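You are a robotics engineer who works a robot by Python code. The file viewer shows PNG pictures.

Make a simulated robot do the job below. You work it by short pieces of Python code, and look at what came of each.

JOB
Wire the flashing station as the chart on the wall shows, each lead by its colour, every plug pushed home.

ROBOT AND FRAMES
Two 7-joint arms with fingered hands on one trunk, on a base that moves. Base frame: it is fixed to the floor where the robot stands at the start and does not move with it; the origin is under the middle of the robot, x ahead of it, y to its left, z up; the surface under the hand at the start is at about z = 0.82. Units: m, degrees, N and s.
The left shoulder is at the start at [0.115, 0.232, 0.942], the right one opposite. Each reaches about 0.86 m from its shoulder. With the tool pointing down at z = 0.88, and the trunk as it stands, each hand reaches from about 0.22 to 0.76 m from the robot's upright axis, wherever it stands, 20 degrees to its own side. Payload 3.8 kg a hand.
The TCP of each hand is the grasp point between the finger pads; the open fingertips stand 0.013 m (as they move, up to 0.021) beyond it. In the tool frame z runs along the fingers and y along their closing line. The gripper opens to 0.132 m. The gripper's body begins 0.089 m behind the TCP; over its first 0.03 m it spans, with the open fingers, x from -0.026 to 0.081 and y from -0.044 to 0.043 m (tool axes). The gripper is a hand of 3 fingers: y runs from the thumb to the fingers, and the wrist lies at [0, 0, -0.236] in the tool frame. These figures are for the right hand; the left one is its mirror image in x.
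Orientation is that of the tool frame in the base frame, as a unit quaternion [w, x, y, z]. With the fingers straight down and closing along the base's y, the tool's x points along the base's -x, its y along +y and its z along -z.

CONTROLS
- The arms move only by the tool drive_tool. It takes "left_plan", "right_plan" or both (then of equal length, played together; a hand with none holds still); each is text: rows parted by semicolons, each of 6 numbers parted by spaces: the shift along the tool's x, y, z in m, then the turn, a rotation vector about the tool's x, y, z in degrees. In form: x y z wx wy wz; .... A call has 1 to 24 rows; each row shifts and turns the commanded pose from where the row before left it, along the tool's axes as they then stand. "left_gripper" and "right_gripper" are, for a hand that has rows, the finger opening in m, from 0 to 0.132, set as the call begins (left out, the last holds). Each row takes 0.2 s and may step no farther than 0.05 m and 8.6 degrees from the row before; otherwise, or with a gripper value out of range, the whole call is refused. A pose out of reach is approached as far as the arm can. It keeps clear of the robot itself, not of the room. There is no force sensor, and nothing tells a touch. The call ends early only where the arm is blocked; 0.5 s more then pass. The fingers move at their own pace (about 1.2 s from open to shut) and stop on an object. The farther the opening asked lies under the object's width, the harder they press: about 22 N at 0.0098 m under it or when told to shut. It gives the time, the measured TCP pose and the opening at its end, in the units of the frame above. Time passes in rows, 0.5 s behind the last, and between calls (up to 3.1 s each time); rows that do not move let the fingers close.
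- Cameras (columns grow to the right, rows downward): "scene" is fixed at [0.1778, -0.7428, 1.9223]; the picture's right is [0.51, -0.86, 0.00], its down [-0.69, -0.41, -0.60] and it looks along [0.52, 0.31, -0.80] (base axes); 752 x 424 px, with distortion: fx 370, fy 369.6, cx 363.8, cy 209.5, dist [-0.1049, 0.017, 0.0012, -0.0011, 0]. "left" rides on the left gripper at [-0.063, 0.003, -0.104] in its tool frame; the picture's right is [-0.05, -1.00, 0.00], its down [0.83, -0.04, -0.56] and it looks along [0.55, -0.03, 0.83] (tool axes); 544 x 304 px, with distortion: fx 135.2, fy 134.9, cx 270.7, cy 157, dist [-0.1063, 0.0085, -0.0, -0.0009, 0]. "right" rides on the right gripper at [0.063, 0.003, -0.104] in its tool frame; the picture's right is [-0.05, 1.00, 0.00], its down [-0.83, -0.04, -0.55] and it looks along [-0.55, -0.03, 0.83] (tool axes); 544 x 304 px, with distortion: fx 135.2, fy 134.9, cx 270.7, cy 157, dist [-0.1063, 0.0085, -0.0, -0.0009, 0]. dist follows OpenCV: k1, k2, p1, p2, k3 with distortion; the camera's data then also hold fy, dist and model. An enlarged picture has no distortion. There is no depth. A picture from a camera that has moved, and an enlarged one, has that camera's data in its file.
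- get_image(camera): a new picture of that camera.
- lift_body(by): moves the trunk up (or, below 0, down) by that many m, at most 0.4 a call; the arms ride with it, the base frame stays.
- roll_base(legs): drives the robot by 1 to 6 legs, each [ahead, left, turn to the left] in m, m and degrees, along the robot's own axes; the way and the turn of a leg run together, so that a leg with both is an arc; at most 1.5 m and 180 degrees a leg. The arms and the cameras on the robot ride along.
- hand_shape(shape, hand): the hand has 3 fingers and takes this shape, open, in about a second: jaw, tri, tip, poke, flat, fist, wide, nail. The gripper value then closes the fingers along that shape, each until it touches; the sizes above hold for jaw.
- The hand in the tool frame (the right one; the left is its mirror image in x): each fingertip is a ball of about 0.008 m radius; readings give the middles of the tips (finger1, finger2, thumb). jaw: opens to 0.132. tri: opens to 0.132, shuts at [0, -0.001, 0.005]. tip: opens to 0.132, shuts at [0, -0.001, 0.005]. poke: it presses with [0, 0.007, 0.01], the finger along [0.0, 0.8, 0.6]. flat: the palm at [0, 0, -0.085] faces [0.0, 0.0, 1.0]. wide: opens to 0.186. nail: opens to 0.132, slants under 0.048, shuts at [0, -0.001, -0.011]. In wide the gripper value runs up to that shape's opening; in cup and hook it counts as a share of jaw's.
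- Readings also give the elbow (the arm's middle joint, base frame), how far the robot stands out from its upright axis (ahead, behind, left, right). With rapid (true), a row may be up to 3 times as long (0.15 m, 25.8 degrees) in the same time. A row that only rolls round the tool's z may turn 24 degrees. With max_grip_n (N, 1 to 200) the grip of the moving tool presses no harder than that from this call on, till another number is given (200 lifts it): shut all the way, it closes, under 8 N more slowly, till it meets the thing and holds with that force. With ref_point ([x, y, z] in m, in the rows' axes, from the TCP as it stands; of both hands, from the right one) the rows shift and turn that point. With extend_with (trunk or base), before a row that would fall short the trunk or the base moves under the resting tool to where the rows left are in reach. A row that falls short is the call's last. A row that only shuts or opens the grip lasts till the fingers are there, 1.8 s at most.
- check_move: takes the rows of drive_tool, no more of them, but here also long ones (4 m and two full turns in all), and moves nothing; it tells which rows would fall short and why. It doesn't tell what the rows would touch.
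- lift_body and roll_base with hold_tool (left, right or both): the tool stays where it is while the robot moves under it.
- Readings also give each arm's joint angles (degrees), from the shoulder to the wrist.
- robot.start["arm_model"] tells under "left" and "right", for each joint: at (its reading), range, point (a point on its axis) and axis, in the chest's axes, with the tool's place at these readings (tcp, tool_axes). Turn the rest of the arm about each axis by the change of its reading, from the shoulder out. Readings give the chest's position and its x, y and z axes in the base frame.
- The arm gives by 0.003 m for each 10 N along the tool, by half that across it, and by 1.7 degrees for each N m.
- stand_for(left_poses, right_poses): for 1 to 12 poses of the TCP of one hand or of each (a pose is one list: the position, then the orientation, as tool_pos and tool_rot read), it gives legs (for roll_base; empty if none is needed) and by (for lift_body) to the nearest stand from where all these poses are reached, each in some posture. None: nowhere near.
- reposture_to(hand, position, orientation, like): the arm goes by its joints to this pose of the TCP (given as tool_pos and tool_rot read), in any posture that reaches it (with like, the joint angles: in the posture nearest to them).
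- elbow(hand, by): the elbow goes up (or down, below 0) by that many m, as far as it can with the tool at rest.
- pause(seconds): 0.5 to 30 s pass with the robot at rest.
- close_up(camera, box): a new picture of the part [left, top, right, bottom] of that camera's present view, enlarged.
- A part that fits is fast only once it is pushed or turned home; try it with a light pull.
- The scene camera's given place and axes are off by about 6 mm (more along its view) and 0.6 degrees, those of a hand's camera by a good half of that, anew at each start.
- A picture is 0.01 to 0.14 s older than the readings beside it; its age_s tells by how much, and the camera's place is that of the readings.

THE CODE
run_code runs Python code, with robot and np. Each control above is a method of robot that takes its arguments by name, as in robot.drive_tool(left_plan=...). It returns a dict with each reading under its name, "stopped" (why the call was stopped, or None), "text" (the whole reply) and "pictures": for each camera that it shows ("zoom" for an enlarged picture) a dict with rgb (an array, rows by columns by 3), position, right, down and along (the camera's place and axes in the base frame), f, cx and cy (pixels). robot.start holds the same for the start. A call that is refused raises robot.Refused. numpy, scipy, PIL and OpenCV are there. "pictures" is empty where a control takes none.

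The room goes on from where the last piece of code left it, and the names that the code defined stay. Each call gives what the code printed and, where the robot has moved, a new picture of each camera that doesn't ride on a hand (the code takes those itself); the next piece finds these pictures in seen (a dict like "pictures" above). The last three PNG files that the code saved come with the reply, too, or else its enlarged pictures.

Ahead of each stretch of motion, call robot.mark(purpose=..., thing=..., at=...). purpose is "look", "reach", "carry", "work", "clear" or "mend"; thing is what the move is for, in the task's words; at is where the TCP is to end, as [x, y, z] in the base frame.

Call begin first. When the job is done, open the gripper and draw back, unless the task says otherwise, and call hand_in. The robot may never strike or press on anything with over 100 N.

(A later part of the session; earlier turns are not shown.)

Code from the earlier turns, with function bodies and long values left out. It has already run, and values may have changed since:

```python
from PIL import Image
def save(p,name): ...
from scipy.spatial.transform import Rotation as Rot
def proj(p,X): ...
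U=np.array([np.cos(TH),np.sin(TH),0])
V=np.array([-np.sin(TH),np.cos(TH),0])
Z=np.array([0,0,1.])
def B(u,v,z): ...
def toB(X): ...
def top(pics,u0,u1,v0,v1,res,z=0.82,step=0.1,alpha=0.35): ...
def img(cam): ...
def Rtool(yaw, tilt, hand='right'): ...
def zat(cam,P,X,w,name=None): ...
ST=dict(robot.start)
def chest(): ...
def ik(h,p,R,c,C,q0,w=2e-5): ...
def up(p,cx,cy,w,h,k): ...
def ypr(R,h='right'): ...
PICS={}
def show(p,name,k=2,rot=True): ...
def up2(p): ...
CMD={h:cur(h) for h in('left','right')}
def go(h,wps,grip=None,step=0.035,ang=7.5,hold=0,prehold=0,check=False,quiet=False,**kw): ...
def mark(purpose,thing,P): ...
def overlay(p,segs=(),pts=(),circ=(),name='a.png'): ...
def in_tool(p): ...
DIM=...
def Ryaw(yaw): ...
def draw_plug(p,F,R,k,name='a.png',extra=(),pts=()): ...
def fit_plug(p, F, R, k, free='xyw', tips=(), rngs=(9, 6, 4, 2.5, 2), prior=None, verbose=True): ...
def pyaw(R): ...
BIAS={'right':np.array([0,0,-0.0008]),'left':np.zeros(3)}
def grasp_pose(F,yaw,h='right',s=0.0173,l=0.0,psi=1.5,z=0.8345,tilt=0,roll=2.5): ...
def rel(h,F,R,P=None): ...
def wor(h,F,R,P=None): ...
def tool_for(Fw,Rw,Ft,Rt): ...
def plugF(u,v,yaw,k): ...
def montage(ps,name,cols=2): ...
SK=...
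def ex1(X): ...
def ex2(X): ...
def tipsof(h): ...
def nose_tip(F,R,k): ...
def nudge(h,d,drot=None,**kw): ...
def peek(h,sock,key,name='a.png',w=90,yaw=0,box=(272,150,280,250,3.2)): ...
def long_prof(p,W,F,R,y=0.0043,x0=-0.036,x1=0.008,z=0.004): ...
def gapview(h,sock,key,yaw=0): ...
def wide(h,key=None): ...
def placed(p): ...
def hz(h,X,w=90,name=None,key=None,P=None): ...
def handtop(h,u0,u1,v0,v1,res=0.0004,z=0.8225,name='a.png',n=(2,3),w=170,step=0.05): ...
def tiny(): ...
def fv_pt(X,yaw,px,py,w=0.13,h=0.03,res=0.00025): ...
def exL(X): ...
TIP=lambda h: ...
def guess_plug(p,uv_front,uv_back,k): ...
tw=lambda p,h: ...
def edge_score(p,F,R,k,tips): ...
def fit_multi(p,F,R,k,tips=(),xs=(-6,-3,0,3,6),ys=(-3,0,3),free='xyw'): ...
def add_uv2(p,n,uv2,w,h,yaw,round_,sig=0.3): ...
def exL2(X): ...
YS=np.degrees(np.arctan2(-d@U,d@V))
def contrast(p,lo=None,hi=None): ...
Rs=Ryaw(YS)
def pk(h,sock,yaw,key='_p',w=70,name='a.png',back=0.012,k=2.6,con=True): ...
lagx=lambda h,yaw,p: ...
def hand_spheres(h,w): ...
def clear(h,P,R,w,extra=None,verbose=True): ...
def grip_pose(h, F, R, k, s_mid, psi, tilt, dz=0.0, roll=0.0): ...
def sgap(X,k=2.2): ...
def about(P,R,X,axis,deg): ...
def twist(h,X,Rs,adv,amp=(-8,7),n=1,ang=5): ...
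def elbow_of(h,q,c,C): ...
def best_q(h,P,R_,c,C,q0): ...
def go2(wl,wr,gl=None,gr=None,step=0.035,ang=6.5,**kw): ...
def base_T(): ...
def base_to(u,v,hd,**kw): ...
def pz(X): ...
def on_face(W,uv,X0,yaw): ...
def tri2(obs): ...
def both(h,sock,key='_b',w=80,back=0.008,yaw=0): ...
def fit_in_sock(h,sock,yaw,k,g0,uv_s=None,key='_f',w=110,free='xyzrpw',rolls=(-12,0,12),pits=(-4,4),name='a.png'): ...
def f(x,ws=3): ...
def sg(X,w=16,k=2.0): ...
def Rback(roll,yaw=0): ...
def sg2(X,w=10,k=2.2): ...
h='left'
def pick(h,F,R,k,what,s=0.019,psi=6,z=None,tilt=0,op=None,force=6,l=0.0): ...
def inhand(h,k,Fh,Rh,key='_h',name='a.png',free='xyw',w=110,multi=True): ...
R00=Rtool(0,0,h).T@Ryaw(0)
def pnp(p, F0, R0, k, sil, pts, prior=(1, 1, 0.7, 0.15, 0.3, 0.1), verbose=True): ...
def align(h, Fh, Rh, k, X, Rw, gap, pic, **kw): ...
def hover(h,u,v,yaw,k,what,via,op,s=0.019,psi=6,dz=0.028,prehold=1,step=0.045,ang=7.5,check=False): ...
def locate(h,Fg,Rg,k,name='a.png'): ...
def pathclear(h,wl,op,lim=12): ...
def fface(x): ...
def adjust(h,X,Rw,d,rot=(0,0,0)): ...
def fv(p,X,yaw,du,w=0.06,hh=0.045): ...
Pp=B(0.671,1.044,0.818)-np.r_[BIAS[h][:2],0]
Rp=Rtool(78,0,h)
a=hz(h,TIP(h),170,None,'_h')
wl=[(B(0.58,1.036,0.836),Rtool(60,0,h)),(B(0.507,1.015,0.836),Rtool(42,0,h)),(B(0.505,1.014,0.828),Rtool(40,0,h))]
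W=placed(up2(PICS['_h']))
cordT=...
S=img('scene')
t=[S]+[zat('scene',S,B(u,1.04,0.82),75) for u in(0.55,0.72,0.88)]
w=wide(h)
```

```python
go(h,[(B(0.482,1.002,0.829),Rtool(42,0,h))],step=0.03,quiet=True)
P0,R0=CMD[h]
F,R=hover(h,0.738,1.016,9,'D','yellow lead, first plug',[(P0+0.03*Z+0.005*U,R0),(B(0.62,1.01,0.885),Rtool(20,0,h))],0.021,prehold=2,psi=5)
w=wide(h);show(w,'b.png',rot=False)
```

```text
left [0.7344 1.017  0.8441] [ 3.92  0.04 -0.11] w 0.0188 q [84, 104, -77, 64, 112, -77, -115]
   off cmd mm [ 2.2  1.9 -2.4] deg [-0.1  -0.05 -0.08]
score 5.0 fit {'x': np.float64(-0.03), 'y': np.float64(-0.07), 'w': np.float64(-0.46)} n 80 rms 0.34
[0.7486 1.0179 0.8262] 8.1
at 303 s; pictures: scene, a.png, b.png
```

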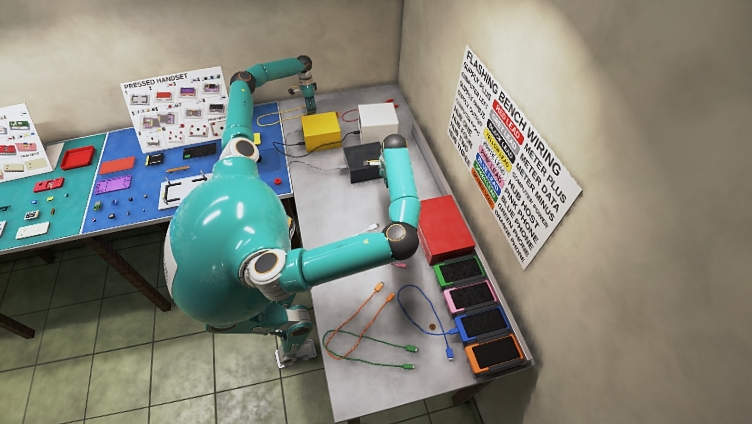

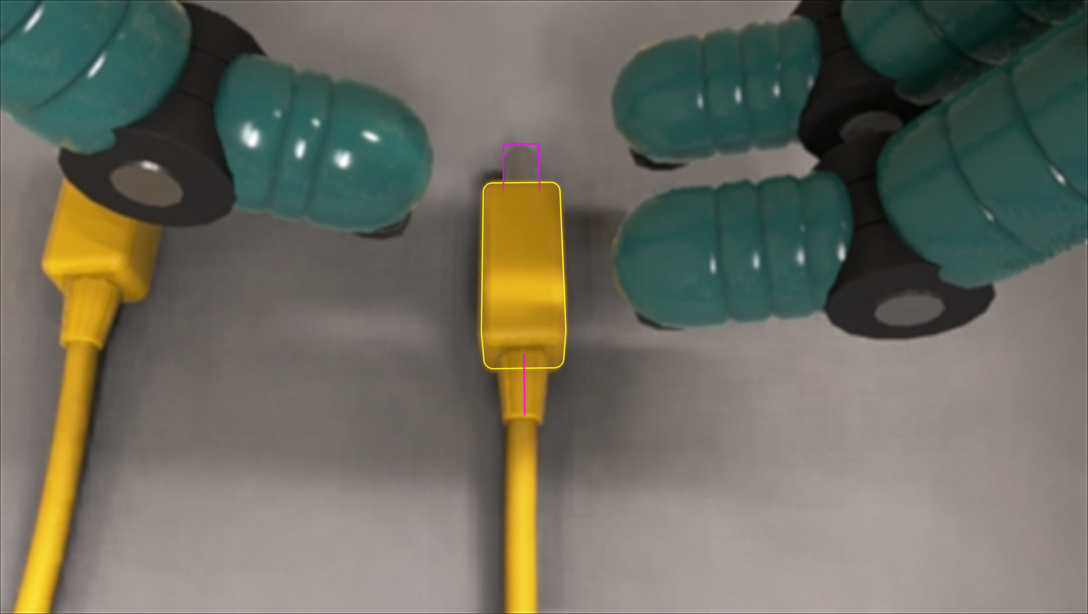

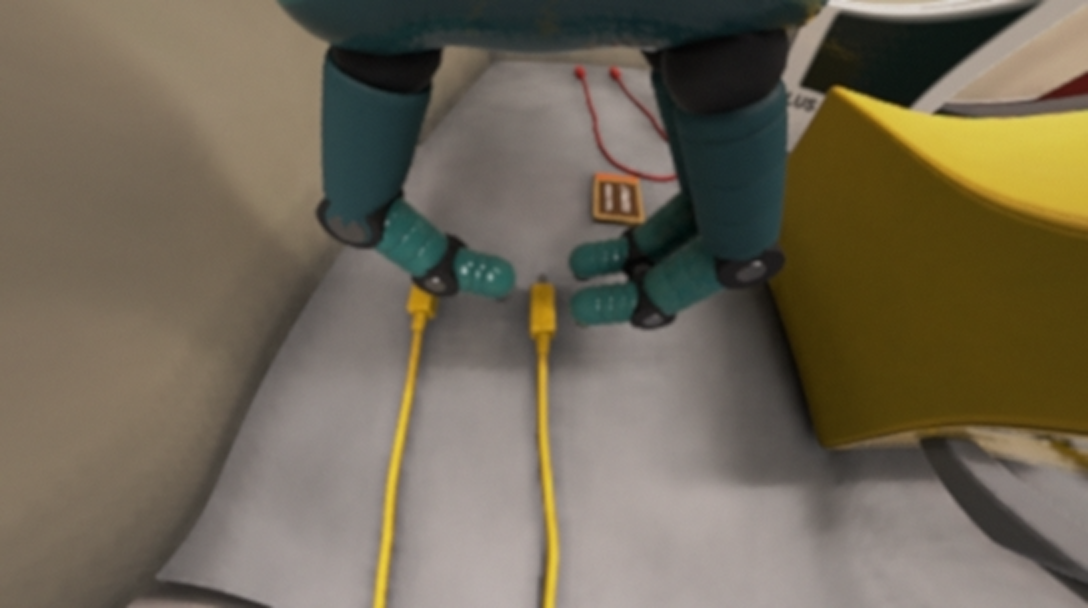

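```python
def nb_clear(h,P,R,w,X,yaw,k):
    # clearance to a plug of kind k that sits home in socket X
    s=hand_spheres(h,w);Q=(P+s[:,:3]@R.T-X)@Ryaw(yaw);d=DIM[k];r=0.0012
    e=np.stack([np.abs(Q[:,0]+d['L']/2+0.0005)-d['L']/2+r,np.abs(Q[:,1])-d['W']/2+r,np.abs(Q[:,2])-d['H']/2+r],1)
    sd=np.linalg.norm(np.maximum(e,0),axis=1)+np.minimum(e.max(1),0)-r-s[:,3];return round(sd.min()*1e3,1)
def rolled(yaw,roll,pitch=0): return Ryaw(yaw)@Rot.from_euler('yx',[pitch,roll],degrees=True).as_matrix() if pitch==0 else Ryaw(yaw)@Rot.from_euler('y',pitch,degrees=True).as_matrix()@Rot.from_euler('x',roll,degrees=True).as_matrix()
for tilt in(0,4,7):
    Pg,Rg=grasp_pose(F,pyaw(R),h,s=0.020,psi=5,z=0.8162,tilt=tilt,roll=0);Fh,Rh=rel(h,F,R,(Pg,Rg))
    for roll in(0,6,10):
        Pt,Rt=tool_for(SK['sO']-0.0005*Rs[:,0],rolled(YS,roll),Fh,Rh)
        print(tilt,roll,nb_clear(h,Pt,Rt,0.010,SK['sM'],YS,'N'),end=' ');clear(h,Pt,Rt,0.010)
tiny()
```

```text
0 0 -2.2 {'supply': (np.float64(-5.8), [13.0, -30.0, -102.0]), 'computer': (np.float64(13.7), [12.0, 49.0, -49.0])}
0 6 1.1 {'supply': (np.float64(-4.3), [13.0, 0.0, -102.0]), 'computer': (np.float64(9.9), [12.0, 49.0, -49.0])}
0 10 3.5 {'supply': (np.float64(-4.8), [13.0, 0.0, -102.0]), 'computer': (np.float64(7.7), [12.0, 49.0, -49.0])}
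4 0 -2.3 {'supply': (np.float64(0.1), [13.0, -30.0, -102.0]), 'computer': (np.float64(14.4), [12.0, 49.0, -49.0])}
4 6 1.0 {'supply': (np.float64(1.5), [13.0, -30.0, -102.0]), 'computer': (np.float64(10.6), [12.0, 49.0, -49.0])}
4 10 3.4 {'supply': (np.float64(1.9), [13.0, 0.0, -102.0]), 'computer': (np.float64(8.3), [12.0, 49.0, -49.0])}
7 0 -2.4 {'supply': (np.float64(3.3), [12.0, 13.0, -11.0]), 'meter': (np.float64(16.3), [-74.0, -12.0, -96.0]), 'computer': (np.float64(15.0), [12.0, 49.0, -49.0])}
7 6 0.9 {'supply': (np.float64(3.3), [12.0, 13.0, -11.0]), 'meter': (np.float64(17.9), [-74.0, -12.0, -96.0]), 'computer': (np.float64(11.1), [12.0, 49.0, -49.0])}
7 10 3.3 {'supply': (np.float64(3.3), [12.0, 13.0, -11.0]), 'meter': (np.float64(18.5), [-74.0, -12.0, -96.0]), 'computer': (np.float64(8.8), [12.0, 49.0, -49.0])}
at 303 s; pictures: a.png
```

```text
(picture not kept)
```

```python
pick(h,F,R,'D','yellow lead, first plug',s=0.0195,psi=5,z=0.8195,tilt=5)
Fh,Rh=rel(h,F,R)
P0,R0=CMD[h];mark('carry','yellow lead, first plug',SK['sO']-0.045*U)
go(h,[(P0+0.008*Z,R0),(P0+0.016*Z,R0),(P0+0.03*Z,R0)],step=0.025,quiet=True)
Fh,Rh=inhand(h,'D',Fh,Rh,free='xyzw',name=None)
A4=up(in_tool(PICS['_h']),260,135,240,240,4);draw_plug(contrast(A4),Fh,Rh,'D','a.png')
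Pt,Rt=tool_for(SK['sO']-(0.009+0.014)*Rs[:,0],rolled(YS,8),Fh,Rh);print(toB(Pt),ypr(Rt,h))
wl=[(B(0.74,1.0,0.92),Rtool(2,5,h)),(B(0.77,0.90,0.965),Rtool(-3,5,h)),(B(0.85,0.77,0.96),Rt),(Pt-BIAS[h]+0.05*Z-0.003*U,Rt),(Pt-BIAS[h],Rt)]
pathclear(h,wl,0.010);go(h,wl,step=0.04,ang=6.5,check=True)
```

```text
{}
left [0.7315 1.0148 0.8176] [ 3.15  4.94 -0.05] w 0.0194 q [79, 106, -79, 69, 118, -66, -117]
   off cmd mm [ 3.2 -0.6 -1.9] deg [-0.06  0.06  0.07]
[[-12.9, 12.3, -10.6], [12.0, 11.8, -10.6], [0.3, -13.5, -11.4]]
score 5.0 fit {'x': np.float64(-0.01), 'y': np.float64(-0.0), 'z': np.float64(0.02), 'w': np.float64(-0.03)} n 43 rms 0.29
in hand [18.1 -2.7 -9.5] rpw [0.3 5.  5.8] [[-12.1, 10.8, -12.2], [11.9, 10.8, -11.2], [0.1, -13.1, -12.5]]
[0.87151423 0.75115315 0.84994479] [-12.77583436   4.22087497   7.95817396]
[0.87  0.751 0.851] 1 {'computer': (np.float64(11.5), [12.0, 49.0, -49.0])}
13 every row is in reach
left fingertips at the last pose, as now bent (base frame): [[1.13, -0.091, 0.859], [1.142, -0.111, 0.86], [1.156, -0.088, 0.863]]
at 309 s; pictures: scene, a.png
```

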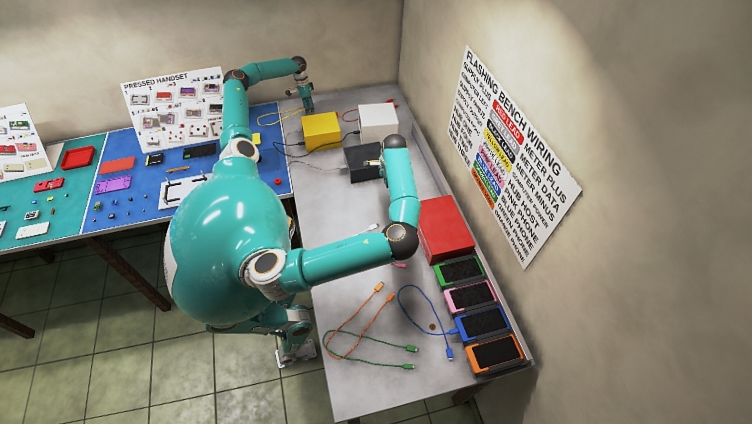

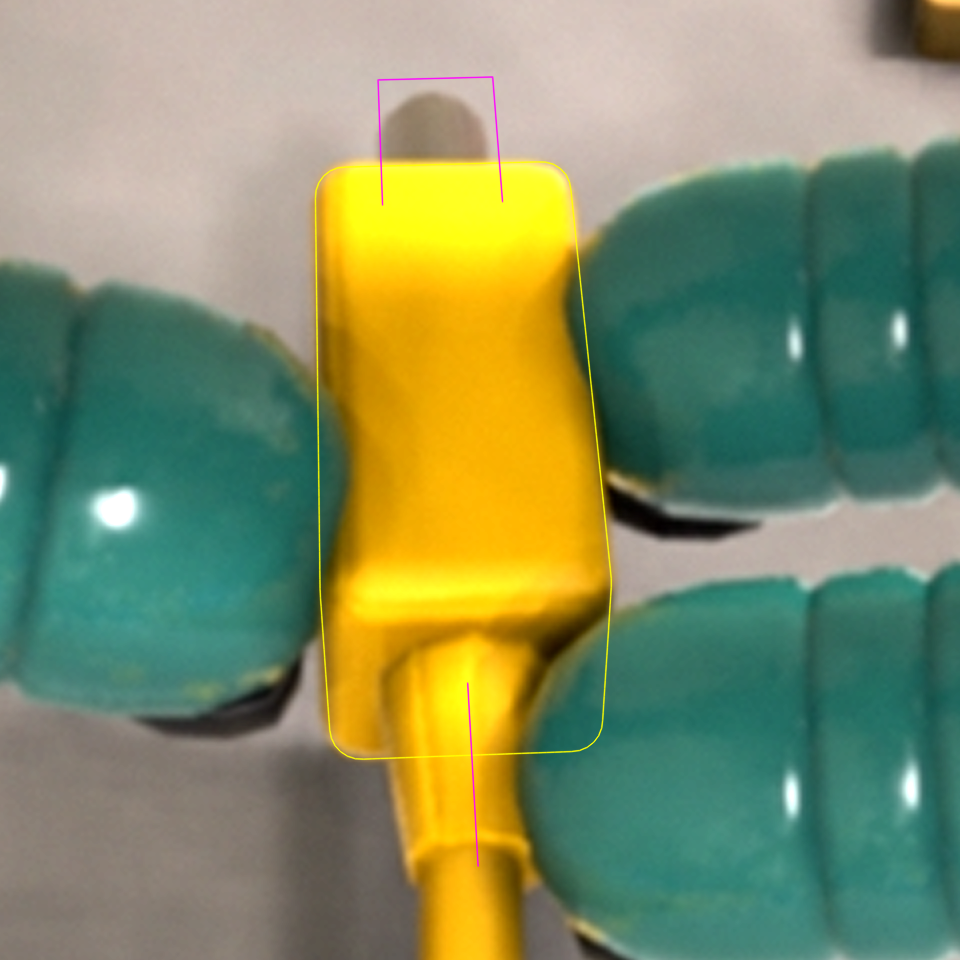

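```python
go(h,wl,step=0.04,ang=6.5)
a=hz(h,SK['sO']-0.012*U+0.006*Z,130,None,'o0');show(contrast(a),'a.png',rot=False)
a=hz(h,TIP(h),110,None,'_h');A4=up(in_tool(a),260,135,240,240,4)
Fh,Rh=fit_plug(in_tool(a),Fh,Rh,'D','xyw',tips=tipsof(h));print((Fh*1e3).round(1))
draw_plug(contrast(A4),Fh,Rh,'D','b.png')
zs=zat('scene',img('scene'),B(0.78,0.88,0.87),130,'c.png')
```

```text
left [0.8716 0.7502 0.8508] [-12.67   4.42   7.95] w 0.0074 q [92, 88, -66, 102, 87, -82, -74]
   off cmd mm [ 1.1 -1.1 -0.6] deg [-0.05 -0.19  0.08]
fit {'x': np.float64(-2.35), 'y': np.float64(-0.45), 'w': np.float64(-1.69)} n 43 rms 0.44
[15.8 -2.  -9.7]
at 319 s; pictures: scene, a.png, b.png, c.png
```

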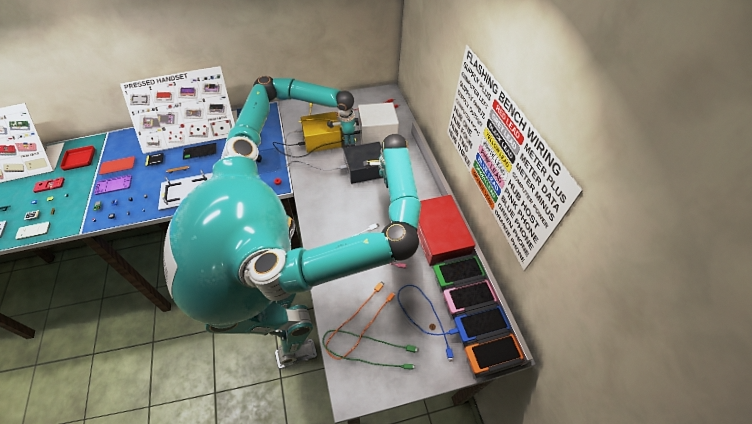

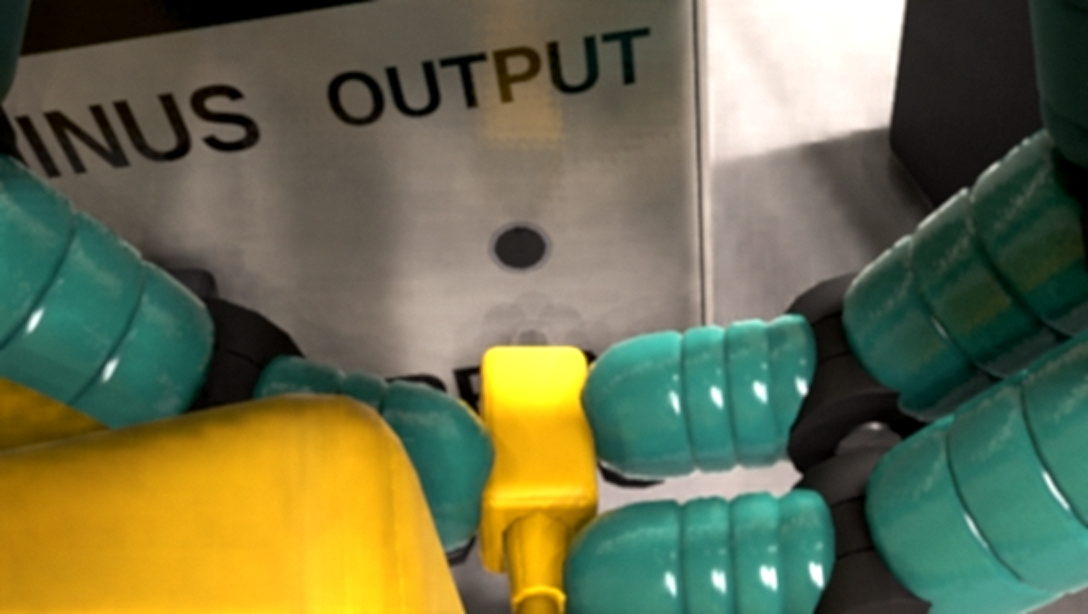

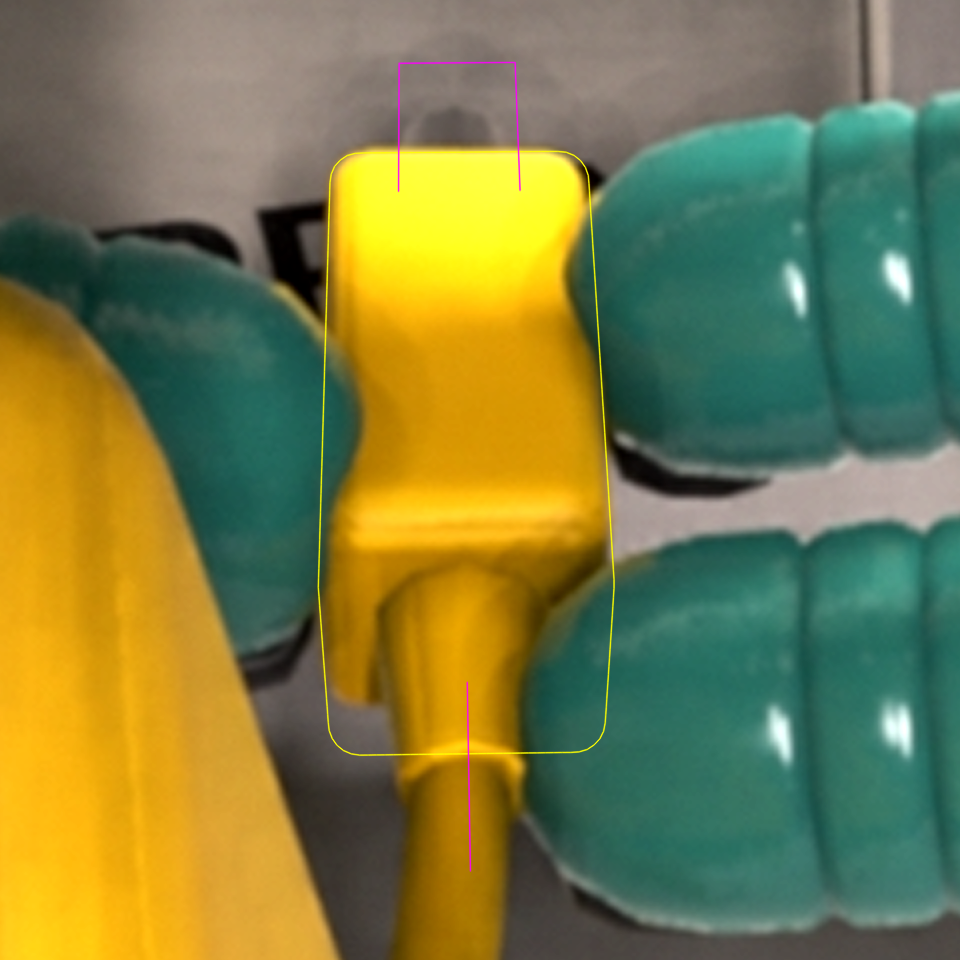

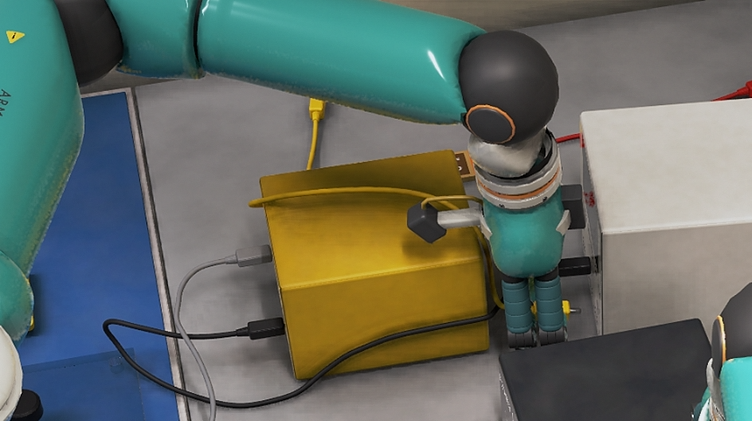

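```python
R0_=Rh@Rot.from_euler('y',9,degrees=True).as_matrix()
sil=[(370,148),(550,148),(332,200),(328,330),(327,540),(330,670),(587,200),(603,420),(607,520),(355,707)]
pts=[((9,0,1.8),(453,108)),((-35.2,0,0),(462,790))]
Fh,Rh=pnp(A4,Fh+np.array([0.002,0,0.002]),R0_,'D',sil,pts,prior=(1,1,0.7,0.1,0.1,0.1));print((Fh*1e3).round(1),Rot.from_matrix(R00.T@Rh).as_rotvec(degrees=True).round(1),np.round(np.array(ST[h+'_fingertips'])*1e3,1).tolist())
Wo=placed(up2(PICS['o0']));Xs=on_face(Wo,(520,246),SK['sO'],YS);print('sock',(Rs.T@(Xs-SK['sO'])*1e3).round(1))
Fw,Rw=wor(h,Fh,Rh,PICS['o0']['cmd']);print('nose-sock',(Rs.T@(nose_tip(Fw,Rw,'D')-Xs)*1e3).round(1),Rot.from_matrix(Rs.T@Rw).as_rotvec(degrees=True).round(1))
draw_plug(contrast(A4),Fh,Rh,'D','b.png')
zs=zat('scene',img('scene'),SK['sO']-0.0*U,20);Zs=up(zs,376,210,400,300,2);print(np.linalg.norm(proj(Zs,Xs)-proj(Zs,Xs+0.001*Rs[:,0])),proj(Zs,Xs).round(0),proj(Zs,nose_tip(Fw,Rw,'D')).round(0),proj(Zs,Fw).round(0))
save(contrast(Zs),'a.png')
```

```text
pnp [ 0.8  0.2 -1.   0.4 -1.9 -0. ] rms 0.97
[18.3 -2.2 -6.6] [ 0.3 12.1  4.1] [[-12.6, 10.6, -12.2], [12.3, 11.8, -9.4], [0.1, -13.1, -12.5]]
sock [-0.   0.5 -0.4]
nose-sock [-13.7  -0.7  -3.7] [ 8.4  7.  -1.3]
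6.227727871608548 [401. 302.] [317. 329.] [261. 328.]
at 322 s; pictures: b.png, a.png
```

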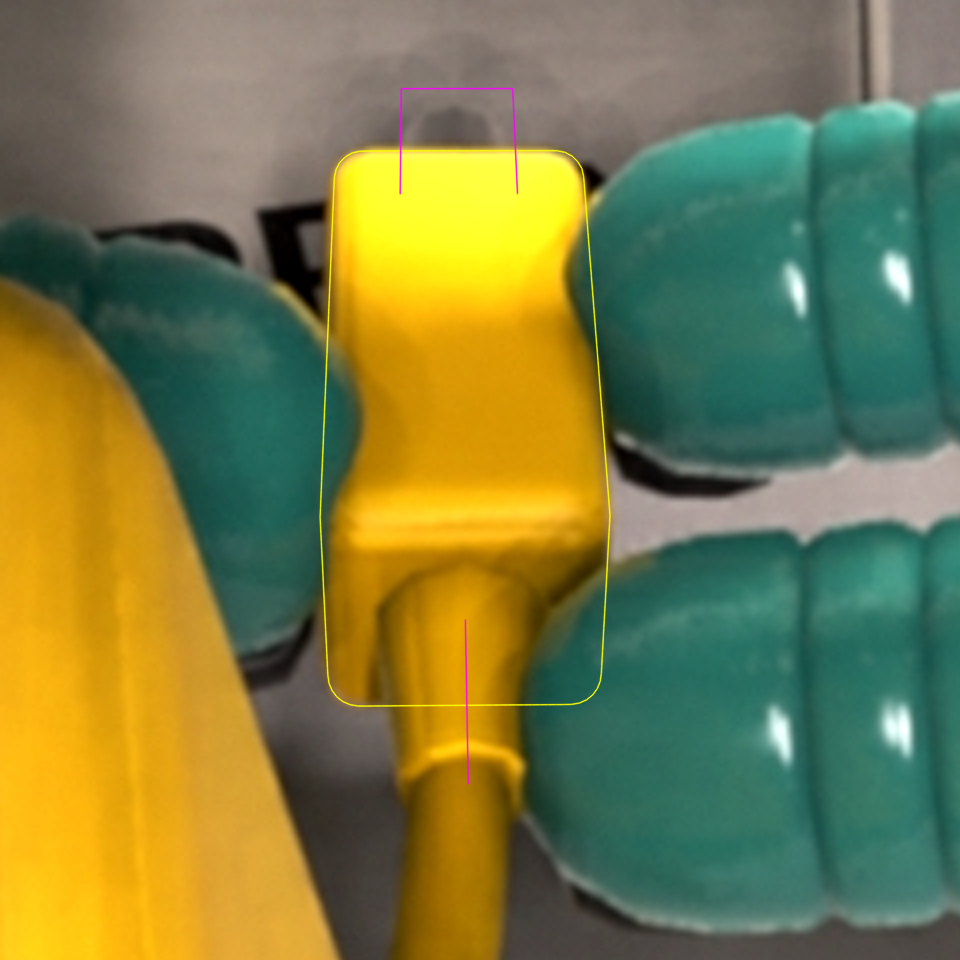

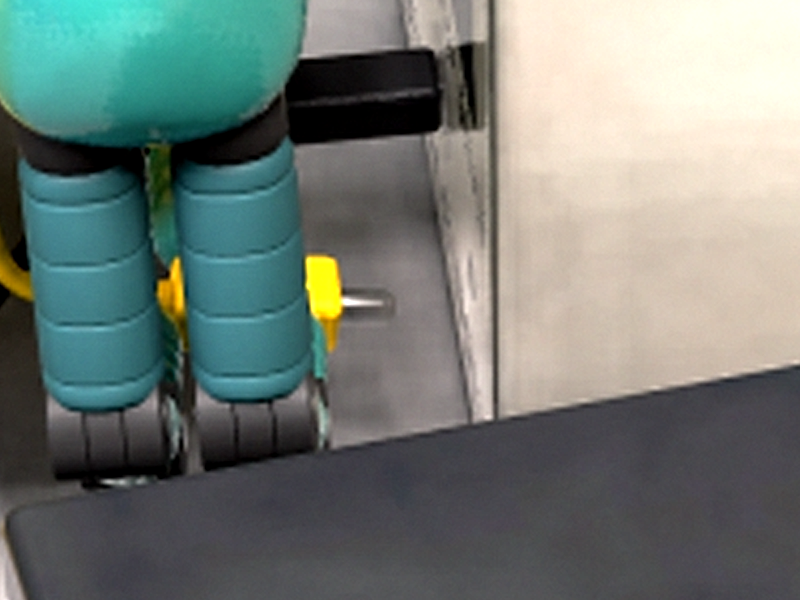

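```python
Fh=Fh+np.array([0.7,0,0.65])*1e-3
SK['sO']=Xs;PICS['oref']=PICS['o0']
align(h,Fh,Rh,'D',Xs,rolled(YS,8,1),0.002,PICS['o0'])
a=both(h,'sO',w=80,back=0.008,yaw=YS)
```

```text
move [11.7  0.5  1.6] [-0.4 -5.8  1.6] {'supply': (np.float64(1.9), [12.0, 13.0, -11.0]), 'meter': (np.float64(11.9), [-74.0, -12.0, -96.0]), 'computer': (np.float64(9.5), [12.0, 49.0, -49.0])}
left [0.8831 0.7496 0.8516] [-11.07  10.31   7.73] w 0.0068 q [91, 90, -66, 104, 85, -76, -72]
   off cmd mm [ 0.9 -0.6 -1.3] deg [-0.34  0.12  0.05]
lag -0.1 [ 0.  -1.3  2.4] [[-12.6, 10.6, -12.2], [12.3, 11.8, -9.4], [0.1, -13.1, -12.5]]
at 327 s; pictures: scene, a.png
```

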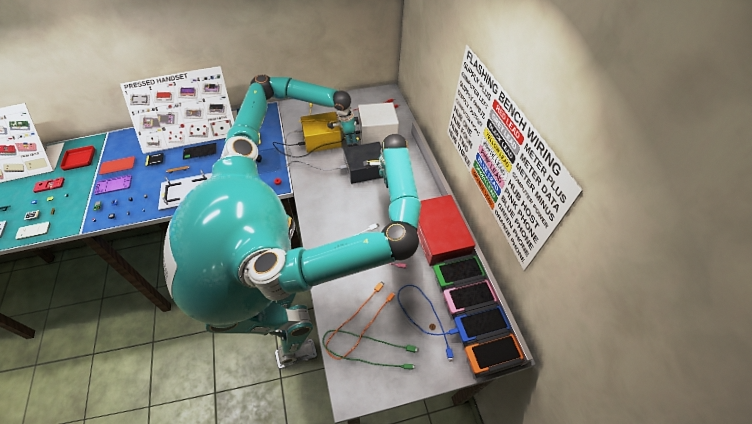

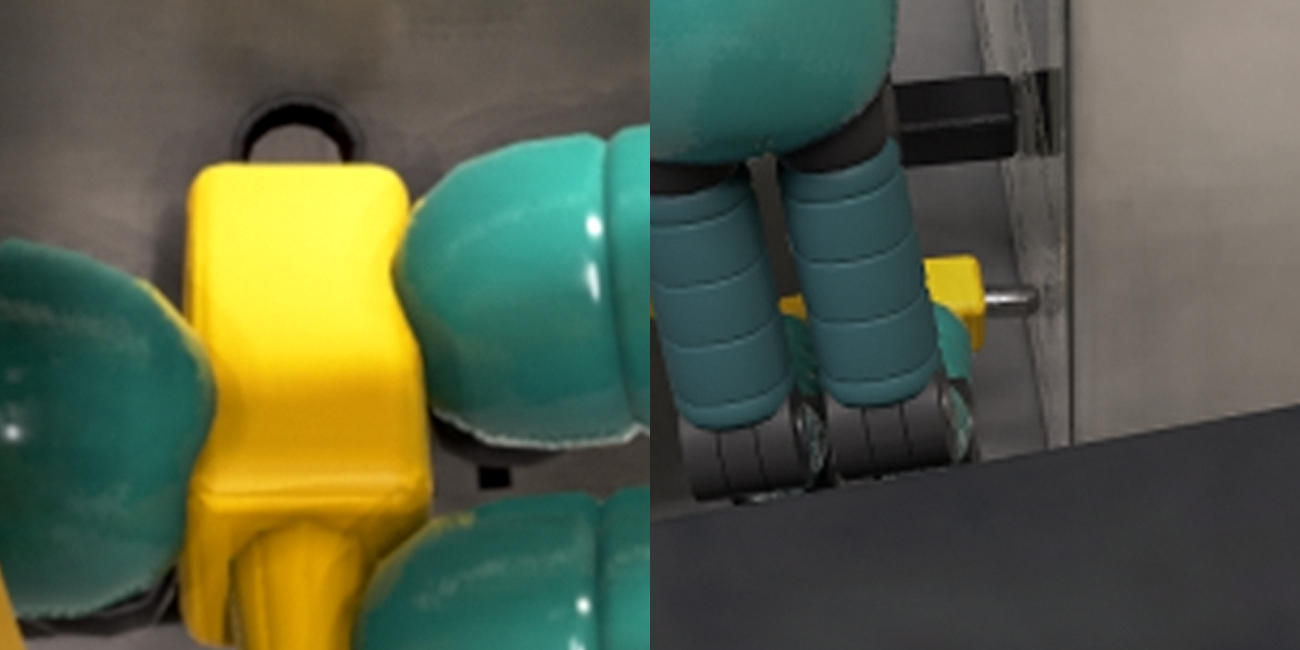

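```python
mark('work','push yellow plug into SUPPLY OUTPUT',CMD[h][0]+0.011*U)
P0,R0=CMD[h];d=-0.0004*Z
go(h,[(P0+d+0.001*Rs[:,0],R0),(P0+d+0.0055*Rs[:,0],R0)],step=0.0025,quiet=True)
a=both(h,'sO',w=80,back=0.008,yaw=YS)
```

```text
lag 1.2 [-1.2  1.   1. ] [[-12.6, 10.6, -12.2], [11.7, 11.1, -11.1], [0.1, -13.1, -12.5]]
at 331 s; pictures: scene, a.png
```

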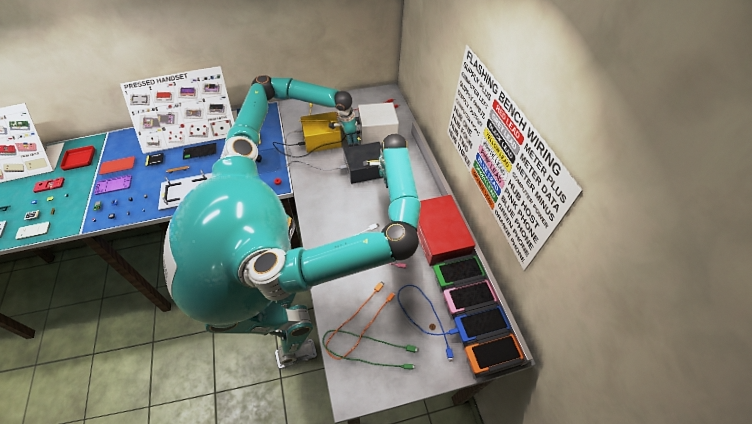

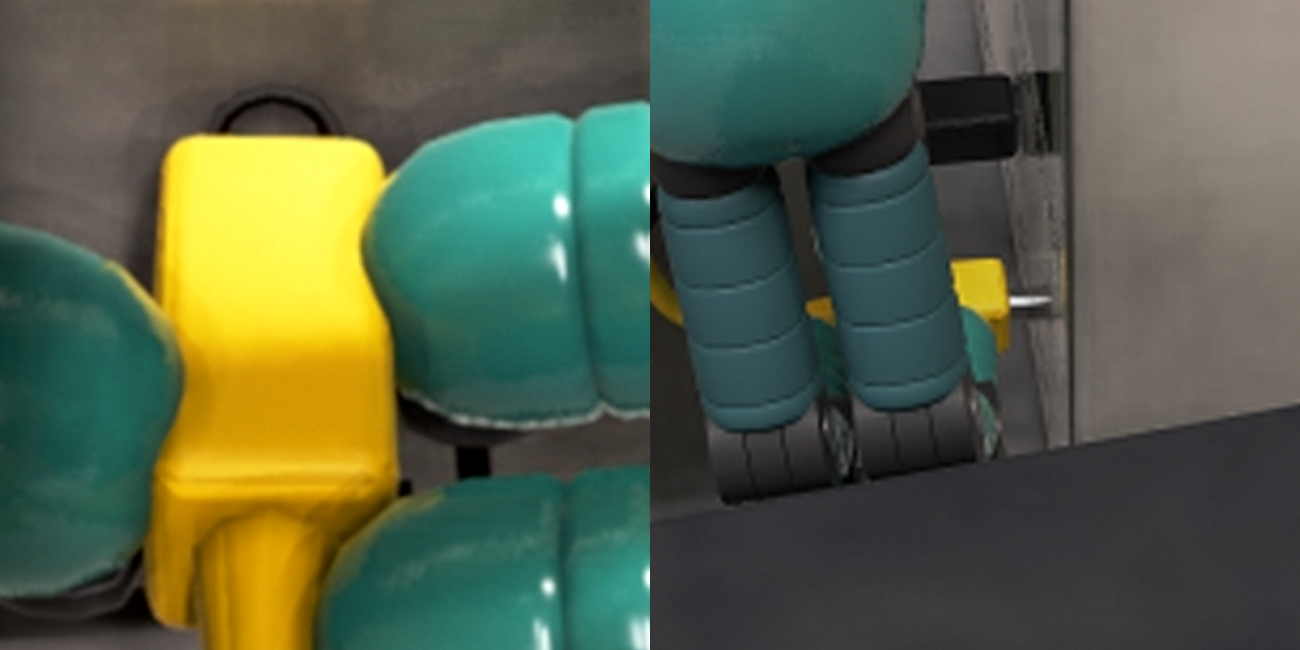

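```python
go(h,[(CMD[h][0]+0.008*Rs[:,0],CMD[h][1])],grip=0.0,max_grip_n=18,prehold=1,step=0.003,quiet=True)
a=both(h,'sO',w=80,back=0.008,yaw=YS)
```

```text
lag 2.2 [-2.6  1.9 -0.6] [[-12.9, 9.1, -11.5], [11.7, 11.1, -11.1], [0.2, -12.4, -12.3]]
at 337 s; pictures: scene, a.png
```

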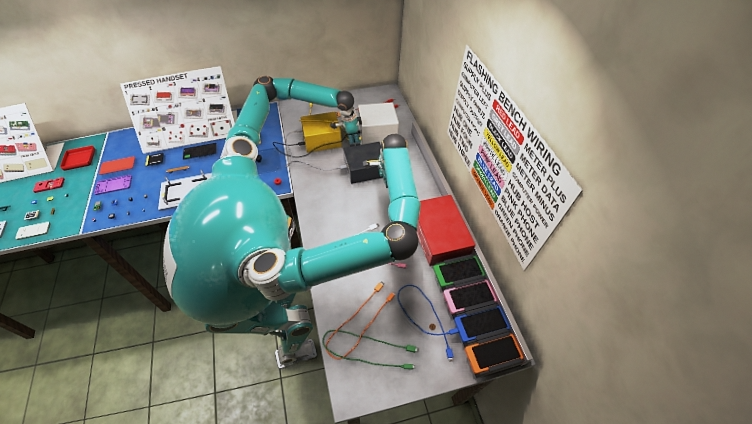

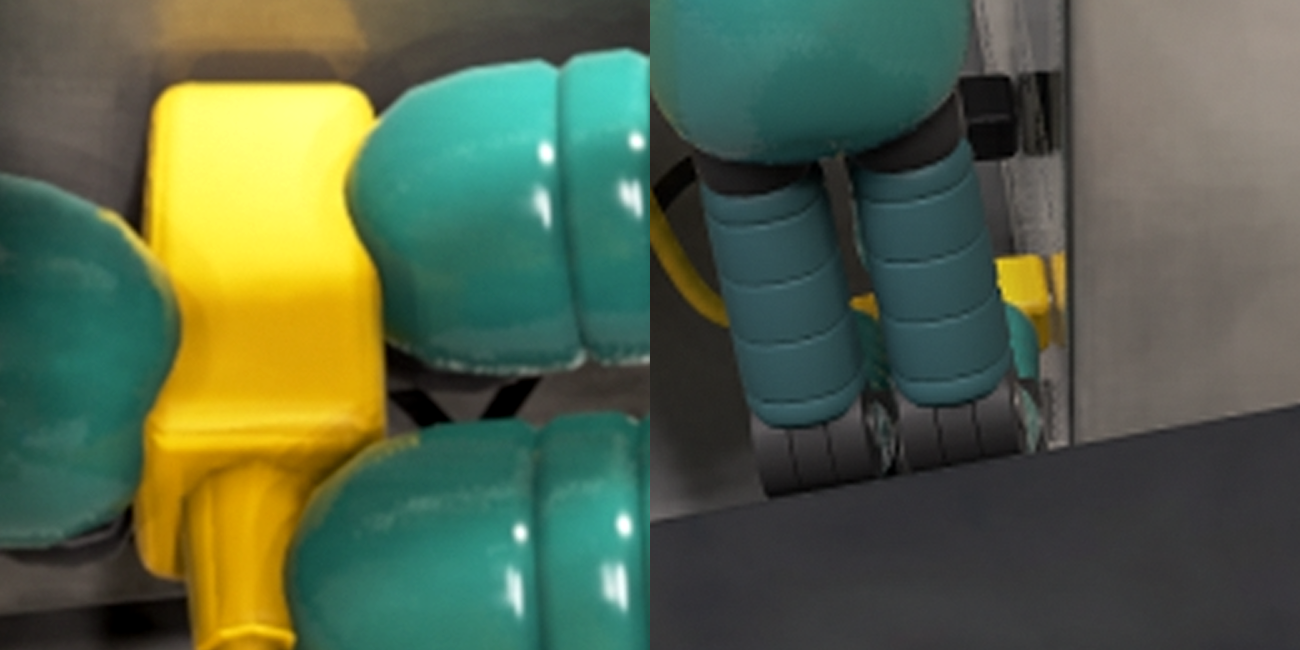

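```python
Xg=SK['sO']+0.012*U+0.01*V
def sg3(X,w=10,k=2.2,ww=170,hh=300):
    z=zat('scene',img('scene'),X,w);return up(z,376,200,ww,hh,k)
ims=[sg3(Xg)]
nudge(h,0.0028*Rs[:,0],quiet=True);ims.append(sg3(Xg));a=hz(h,SK['sO'],90,None,'_b');print(round(lagx(h,YS,a)*1e3,1))
mark('work','light pull on yellow plug',CMD[h][0]-0.007*U)
nudge(h,-0.0075*Rs[:,0],step=0.004,quiet=True);ims.append(sg3(Xg));a=hz(h,SK['sO'],90,None,'_b');print(round(lagx(h,YS,a)*1e3,1))
montage(ims,'a.png',3)
S=img('scene');t=[S]+[zat('scene',S,B(u,1.0,0.82),75) for u in(0.62,0.8)]
Image.fromarray(top(t,0.55,0.95,0.8,1.16,0.0006,z=0.826,step=0.05,alpha=0.18)).save('b.png')
```

```text
5.3
-1.7
at 350 s; pictures: scene, a.png, b.png
```

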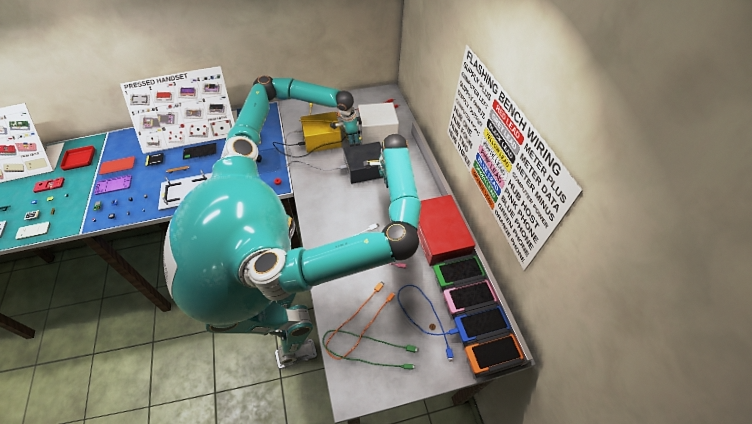

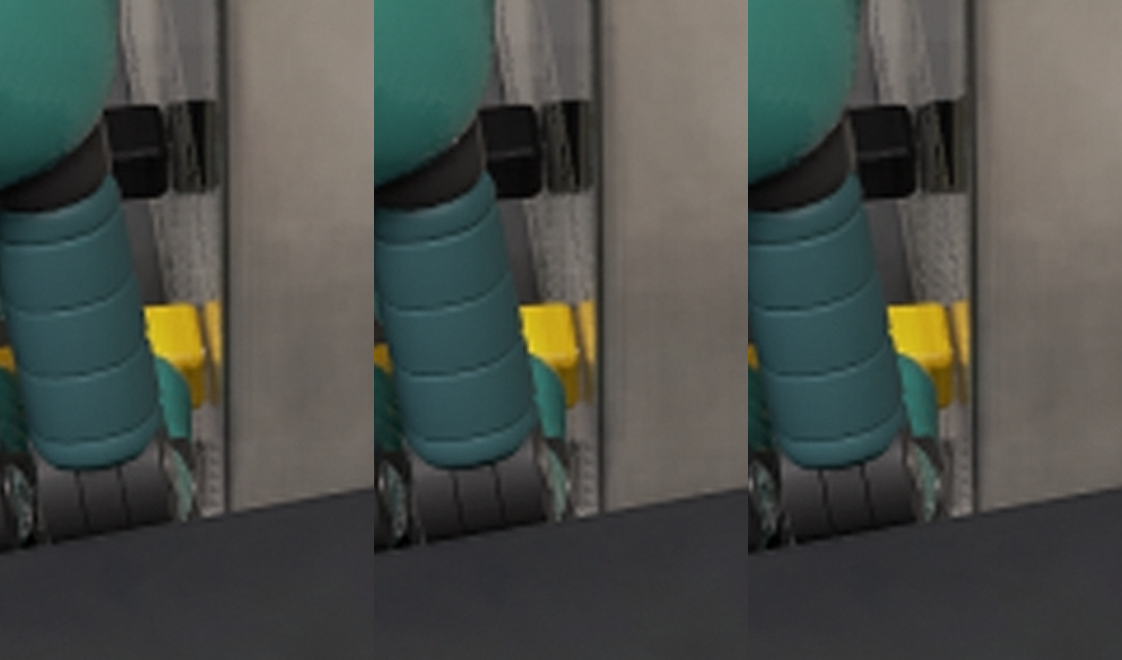

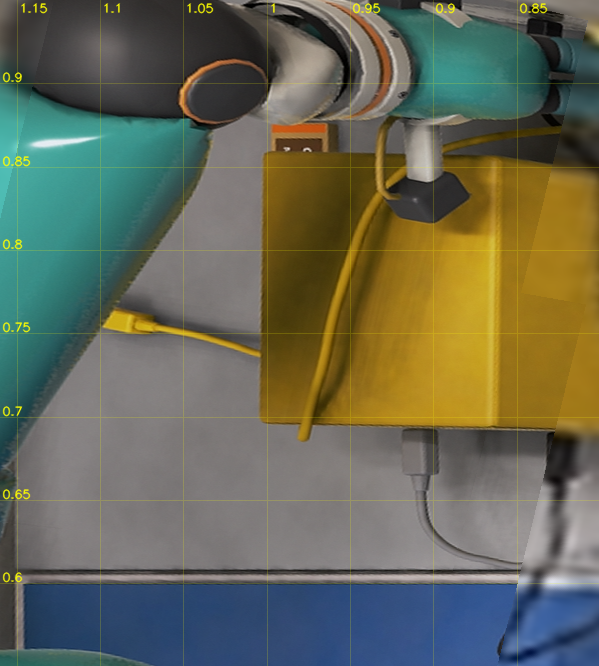

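```python
P0,R0=CMD[h];up_=-R0[:,2]
mark('clear','yellow first plug',P0+0.12*Z)
via=[(P0+0.008*Z-0.002*U,R0),(P0+0.04*Z-0.006*U,R0),(P0+0.115*Z-0.012*U,Rtool(-8,7,h)),(B(0.80,0.90,0.985),Rtool(25,5,h)),(B(0.75,1.04,0.92),Rtool(65,5,h))]
Fg=plugF(0.745,1.077,82,'D');Pg,Rg=grasp_pose(Fg,82,h,s=0.0195,psi=5,z=0.8185,roll=0,tilt=5)
wl=via+[(Pg+0.028*Z,Rg)];pathclear(h,wl[2:],0.02,8);go(h,wl,step=0.045,ang=8.3,check=True)
```

```text
[0.879 0.749 0.967] 0.33 {'supply': (np.float64(6.7), [12.0, 26.0, -14.0])}
15 every row is in reach
left fingertips at the last pose, as now bent (base frame): [[1.28, 0.204, 0.855], [1.301, 0.215, 0.855], [1.279, 0.229, 0.856]]
at 351 s; pictures: scene
```

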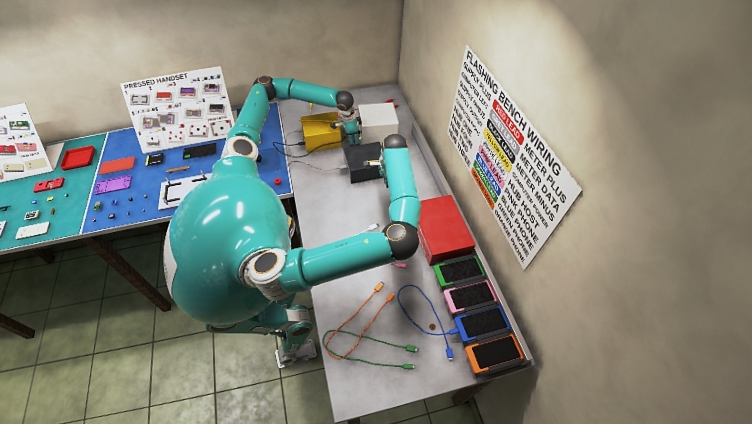

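```python
go(h,wl[:3],grip=0.020,prehold=1,step=0.045,ang=8.3,quiet=True)
a=hz(h,SK['sM']*0.5+SK['sO']*0.5,110,None,'sup1')
mark('reach','yellow lead, second plug',Pg)
go(h,wl[3:],step=0.045,ang=8.3)
F,R=locate(h,Fg,Ryaw(82),'D')
w=wide(h);show(w,'b.png',rot=False)
zs=zat('scene',img('scene'),B(0.78,0.85,0.87),110,'c.png')
```

```text
left [0.7465 1.0705 0.8428] [77.1   4.8  -0.29] w 0.0208 q [83, 97, -74, 48, 108, -78, -50]
   off cmd mm [ 2.4 -0.1 -3.7] deg [-0.25 -0.24  0.09]
score 5.0 fit {'x': np.float64(-0.03), 'y': np.float64(-0.07), 'w': np.float64(-0.48)} n 80 rms 0.66
[0.7485 1.096  0.8262] 77.7
at 365 s; pictures: scene, a.png, b.png, c.png
```

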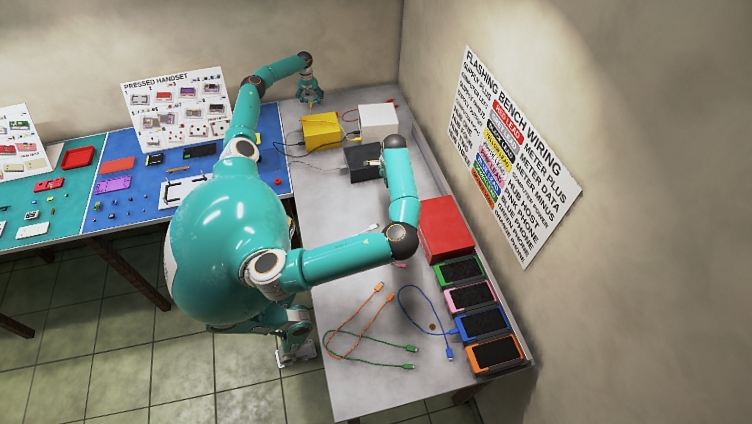

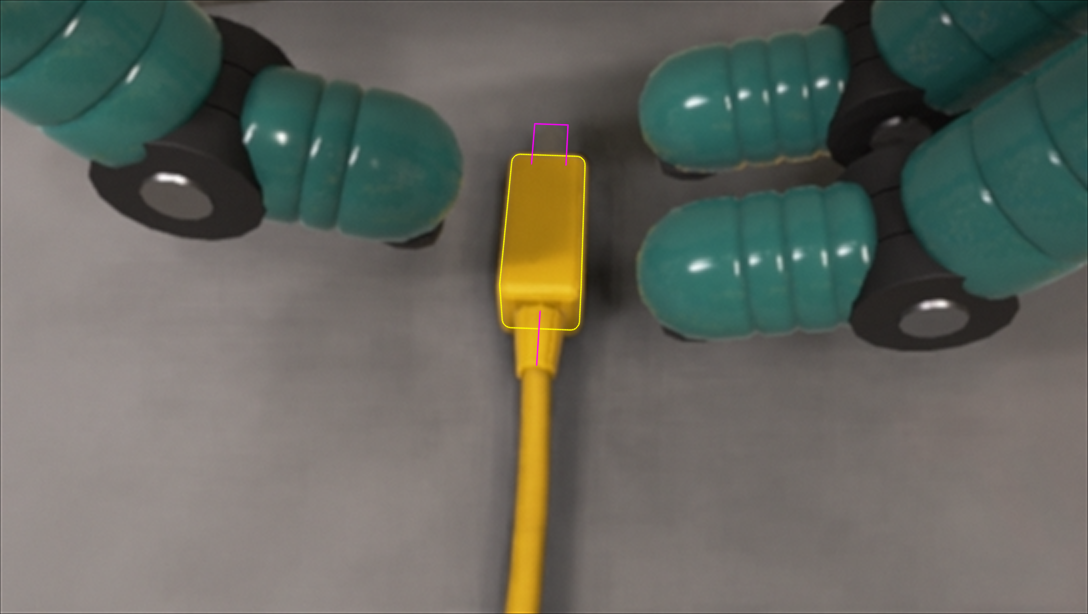

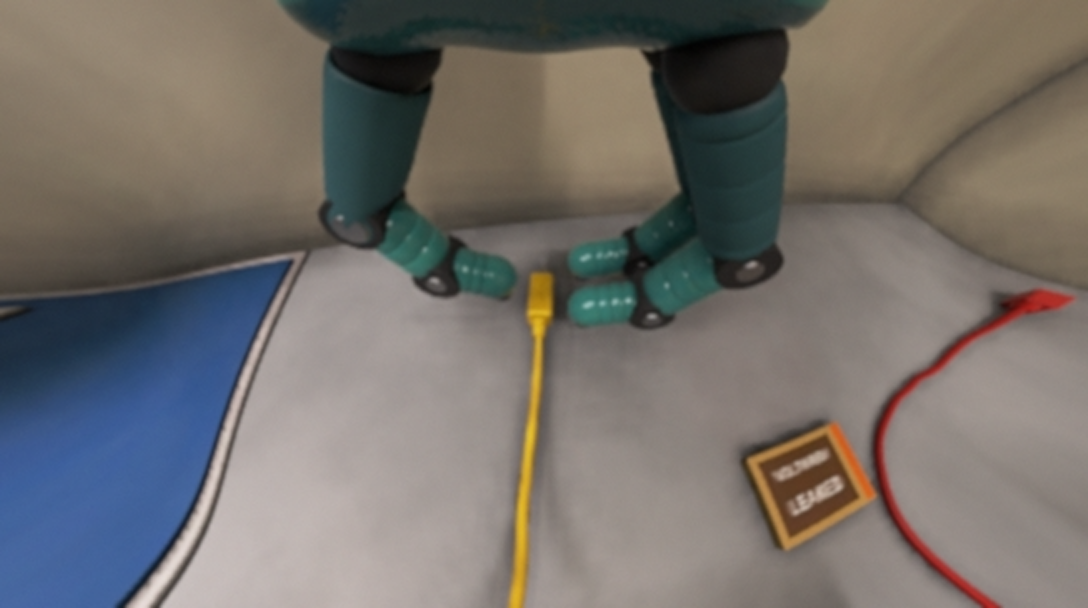

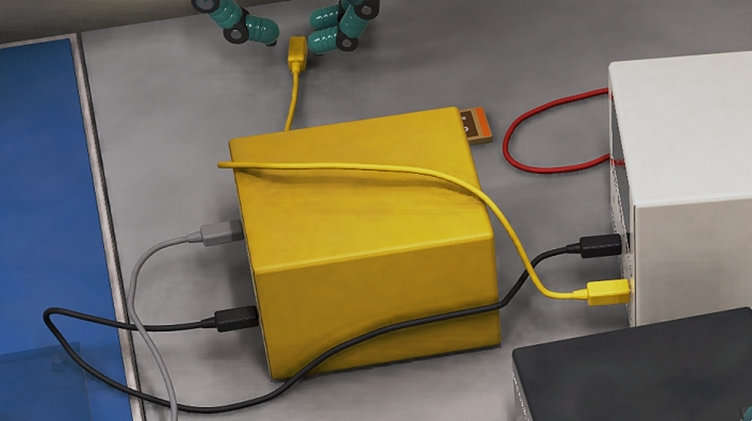

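```python
a=hz(h,F-0.013*R[:,0],90,None,'_g2');W=placed(a);tp=[a['cmd'][0]+a['cmd'][1]@np.array(t) for t in ST[h+'_fingertips']]
for pit in(0,8):
    F2,R2=fit_plug(W,F,R@Rot.from_euler('y',pit,degrees=True).as_matrix(),'D','xyrpw',tips=tp);print(toB(F2).round(4),Rot.from_matrix(Ryaw(pyaw(R)).T@R2).as_rotvec(degrees=True).round(1))
G4=up(W,272,150,200,280,3.2);draw_plug(contrast(G4),F2,R2,'D','a.png')
zs=zat('scene',img('scene'),F+0.012*U-0.02*V,20);save(up(zs,376,210,400,400,2),'b.png')
```

```text
fit {'x': np.float64(-1.27), 'y': np.float64(0.0), 'r': np.float64(0.88), 'p': np.float64(15.64), 'w': np.float64(0.4)} n 77 rms 0.7
[0.7482 1.0947 0.8262] [ 0.9 15.6  0.4]
fit {'x': np.float64(-1.56), 'y': np.float64(-0.02), 'r': np.float64(0.98), 'p': np.float64(8.59), 'w': np.float64(0.43)} n 77 rms 0.62
[0.7482 1.0945 0.8265] [ 1.  16.6  0.4]
at 370 s; pictures: a.png, b.png
```

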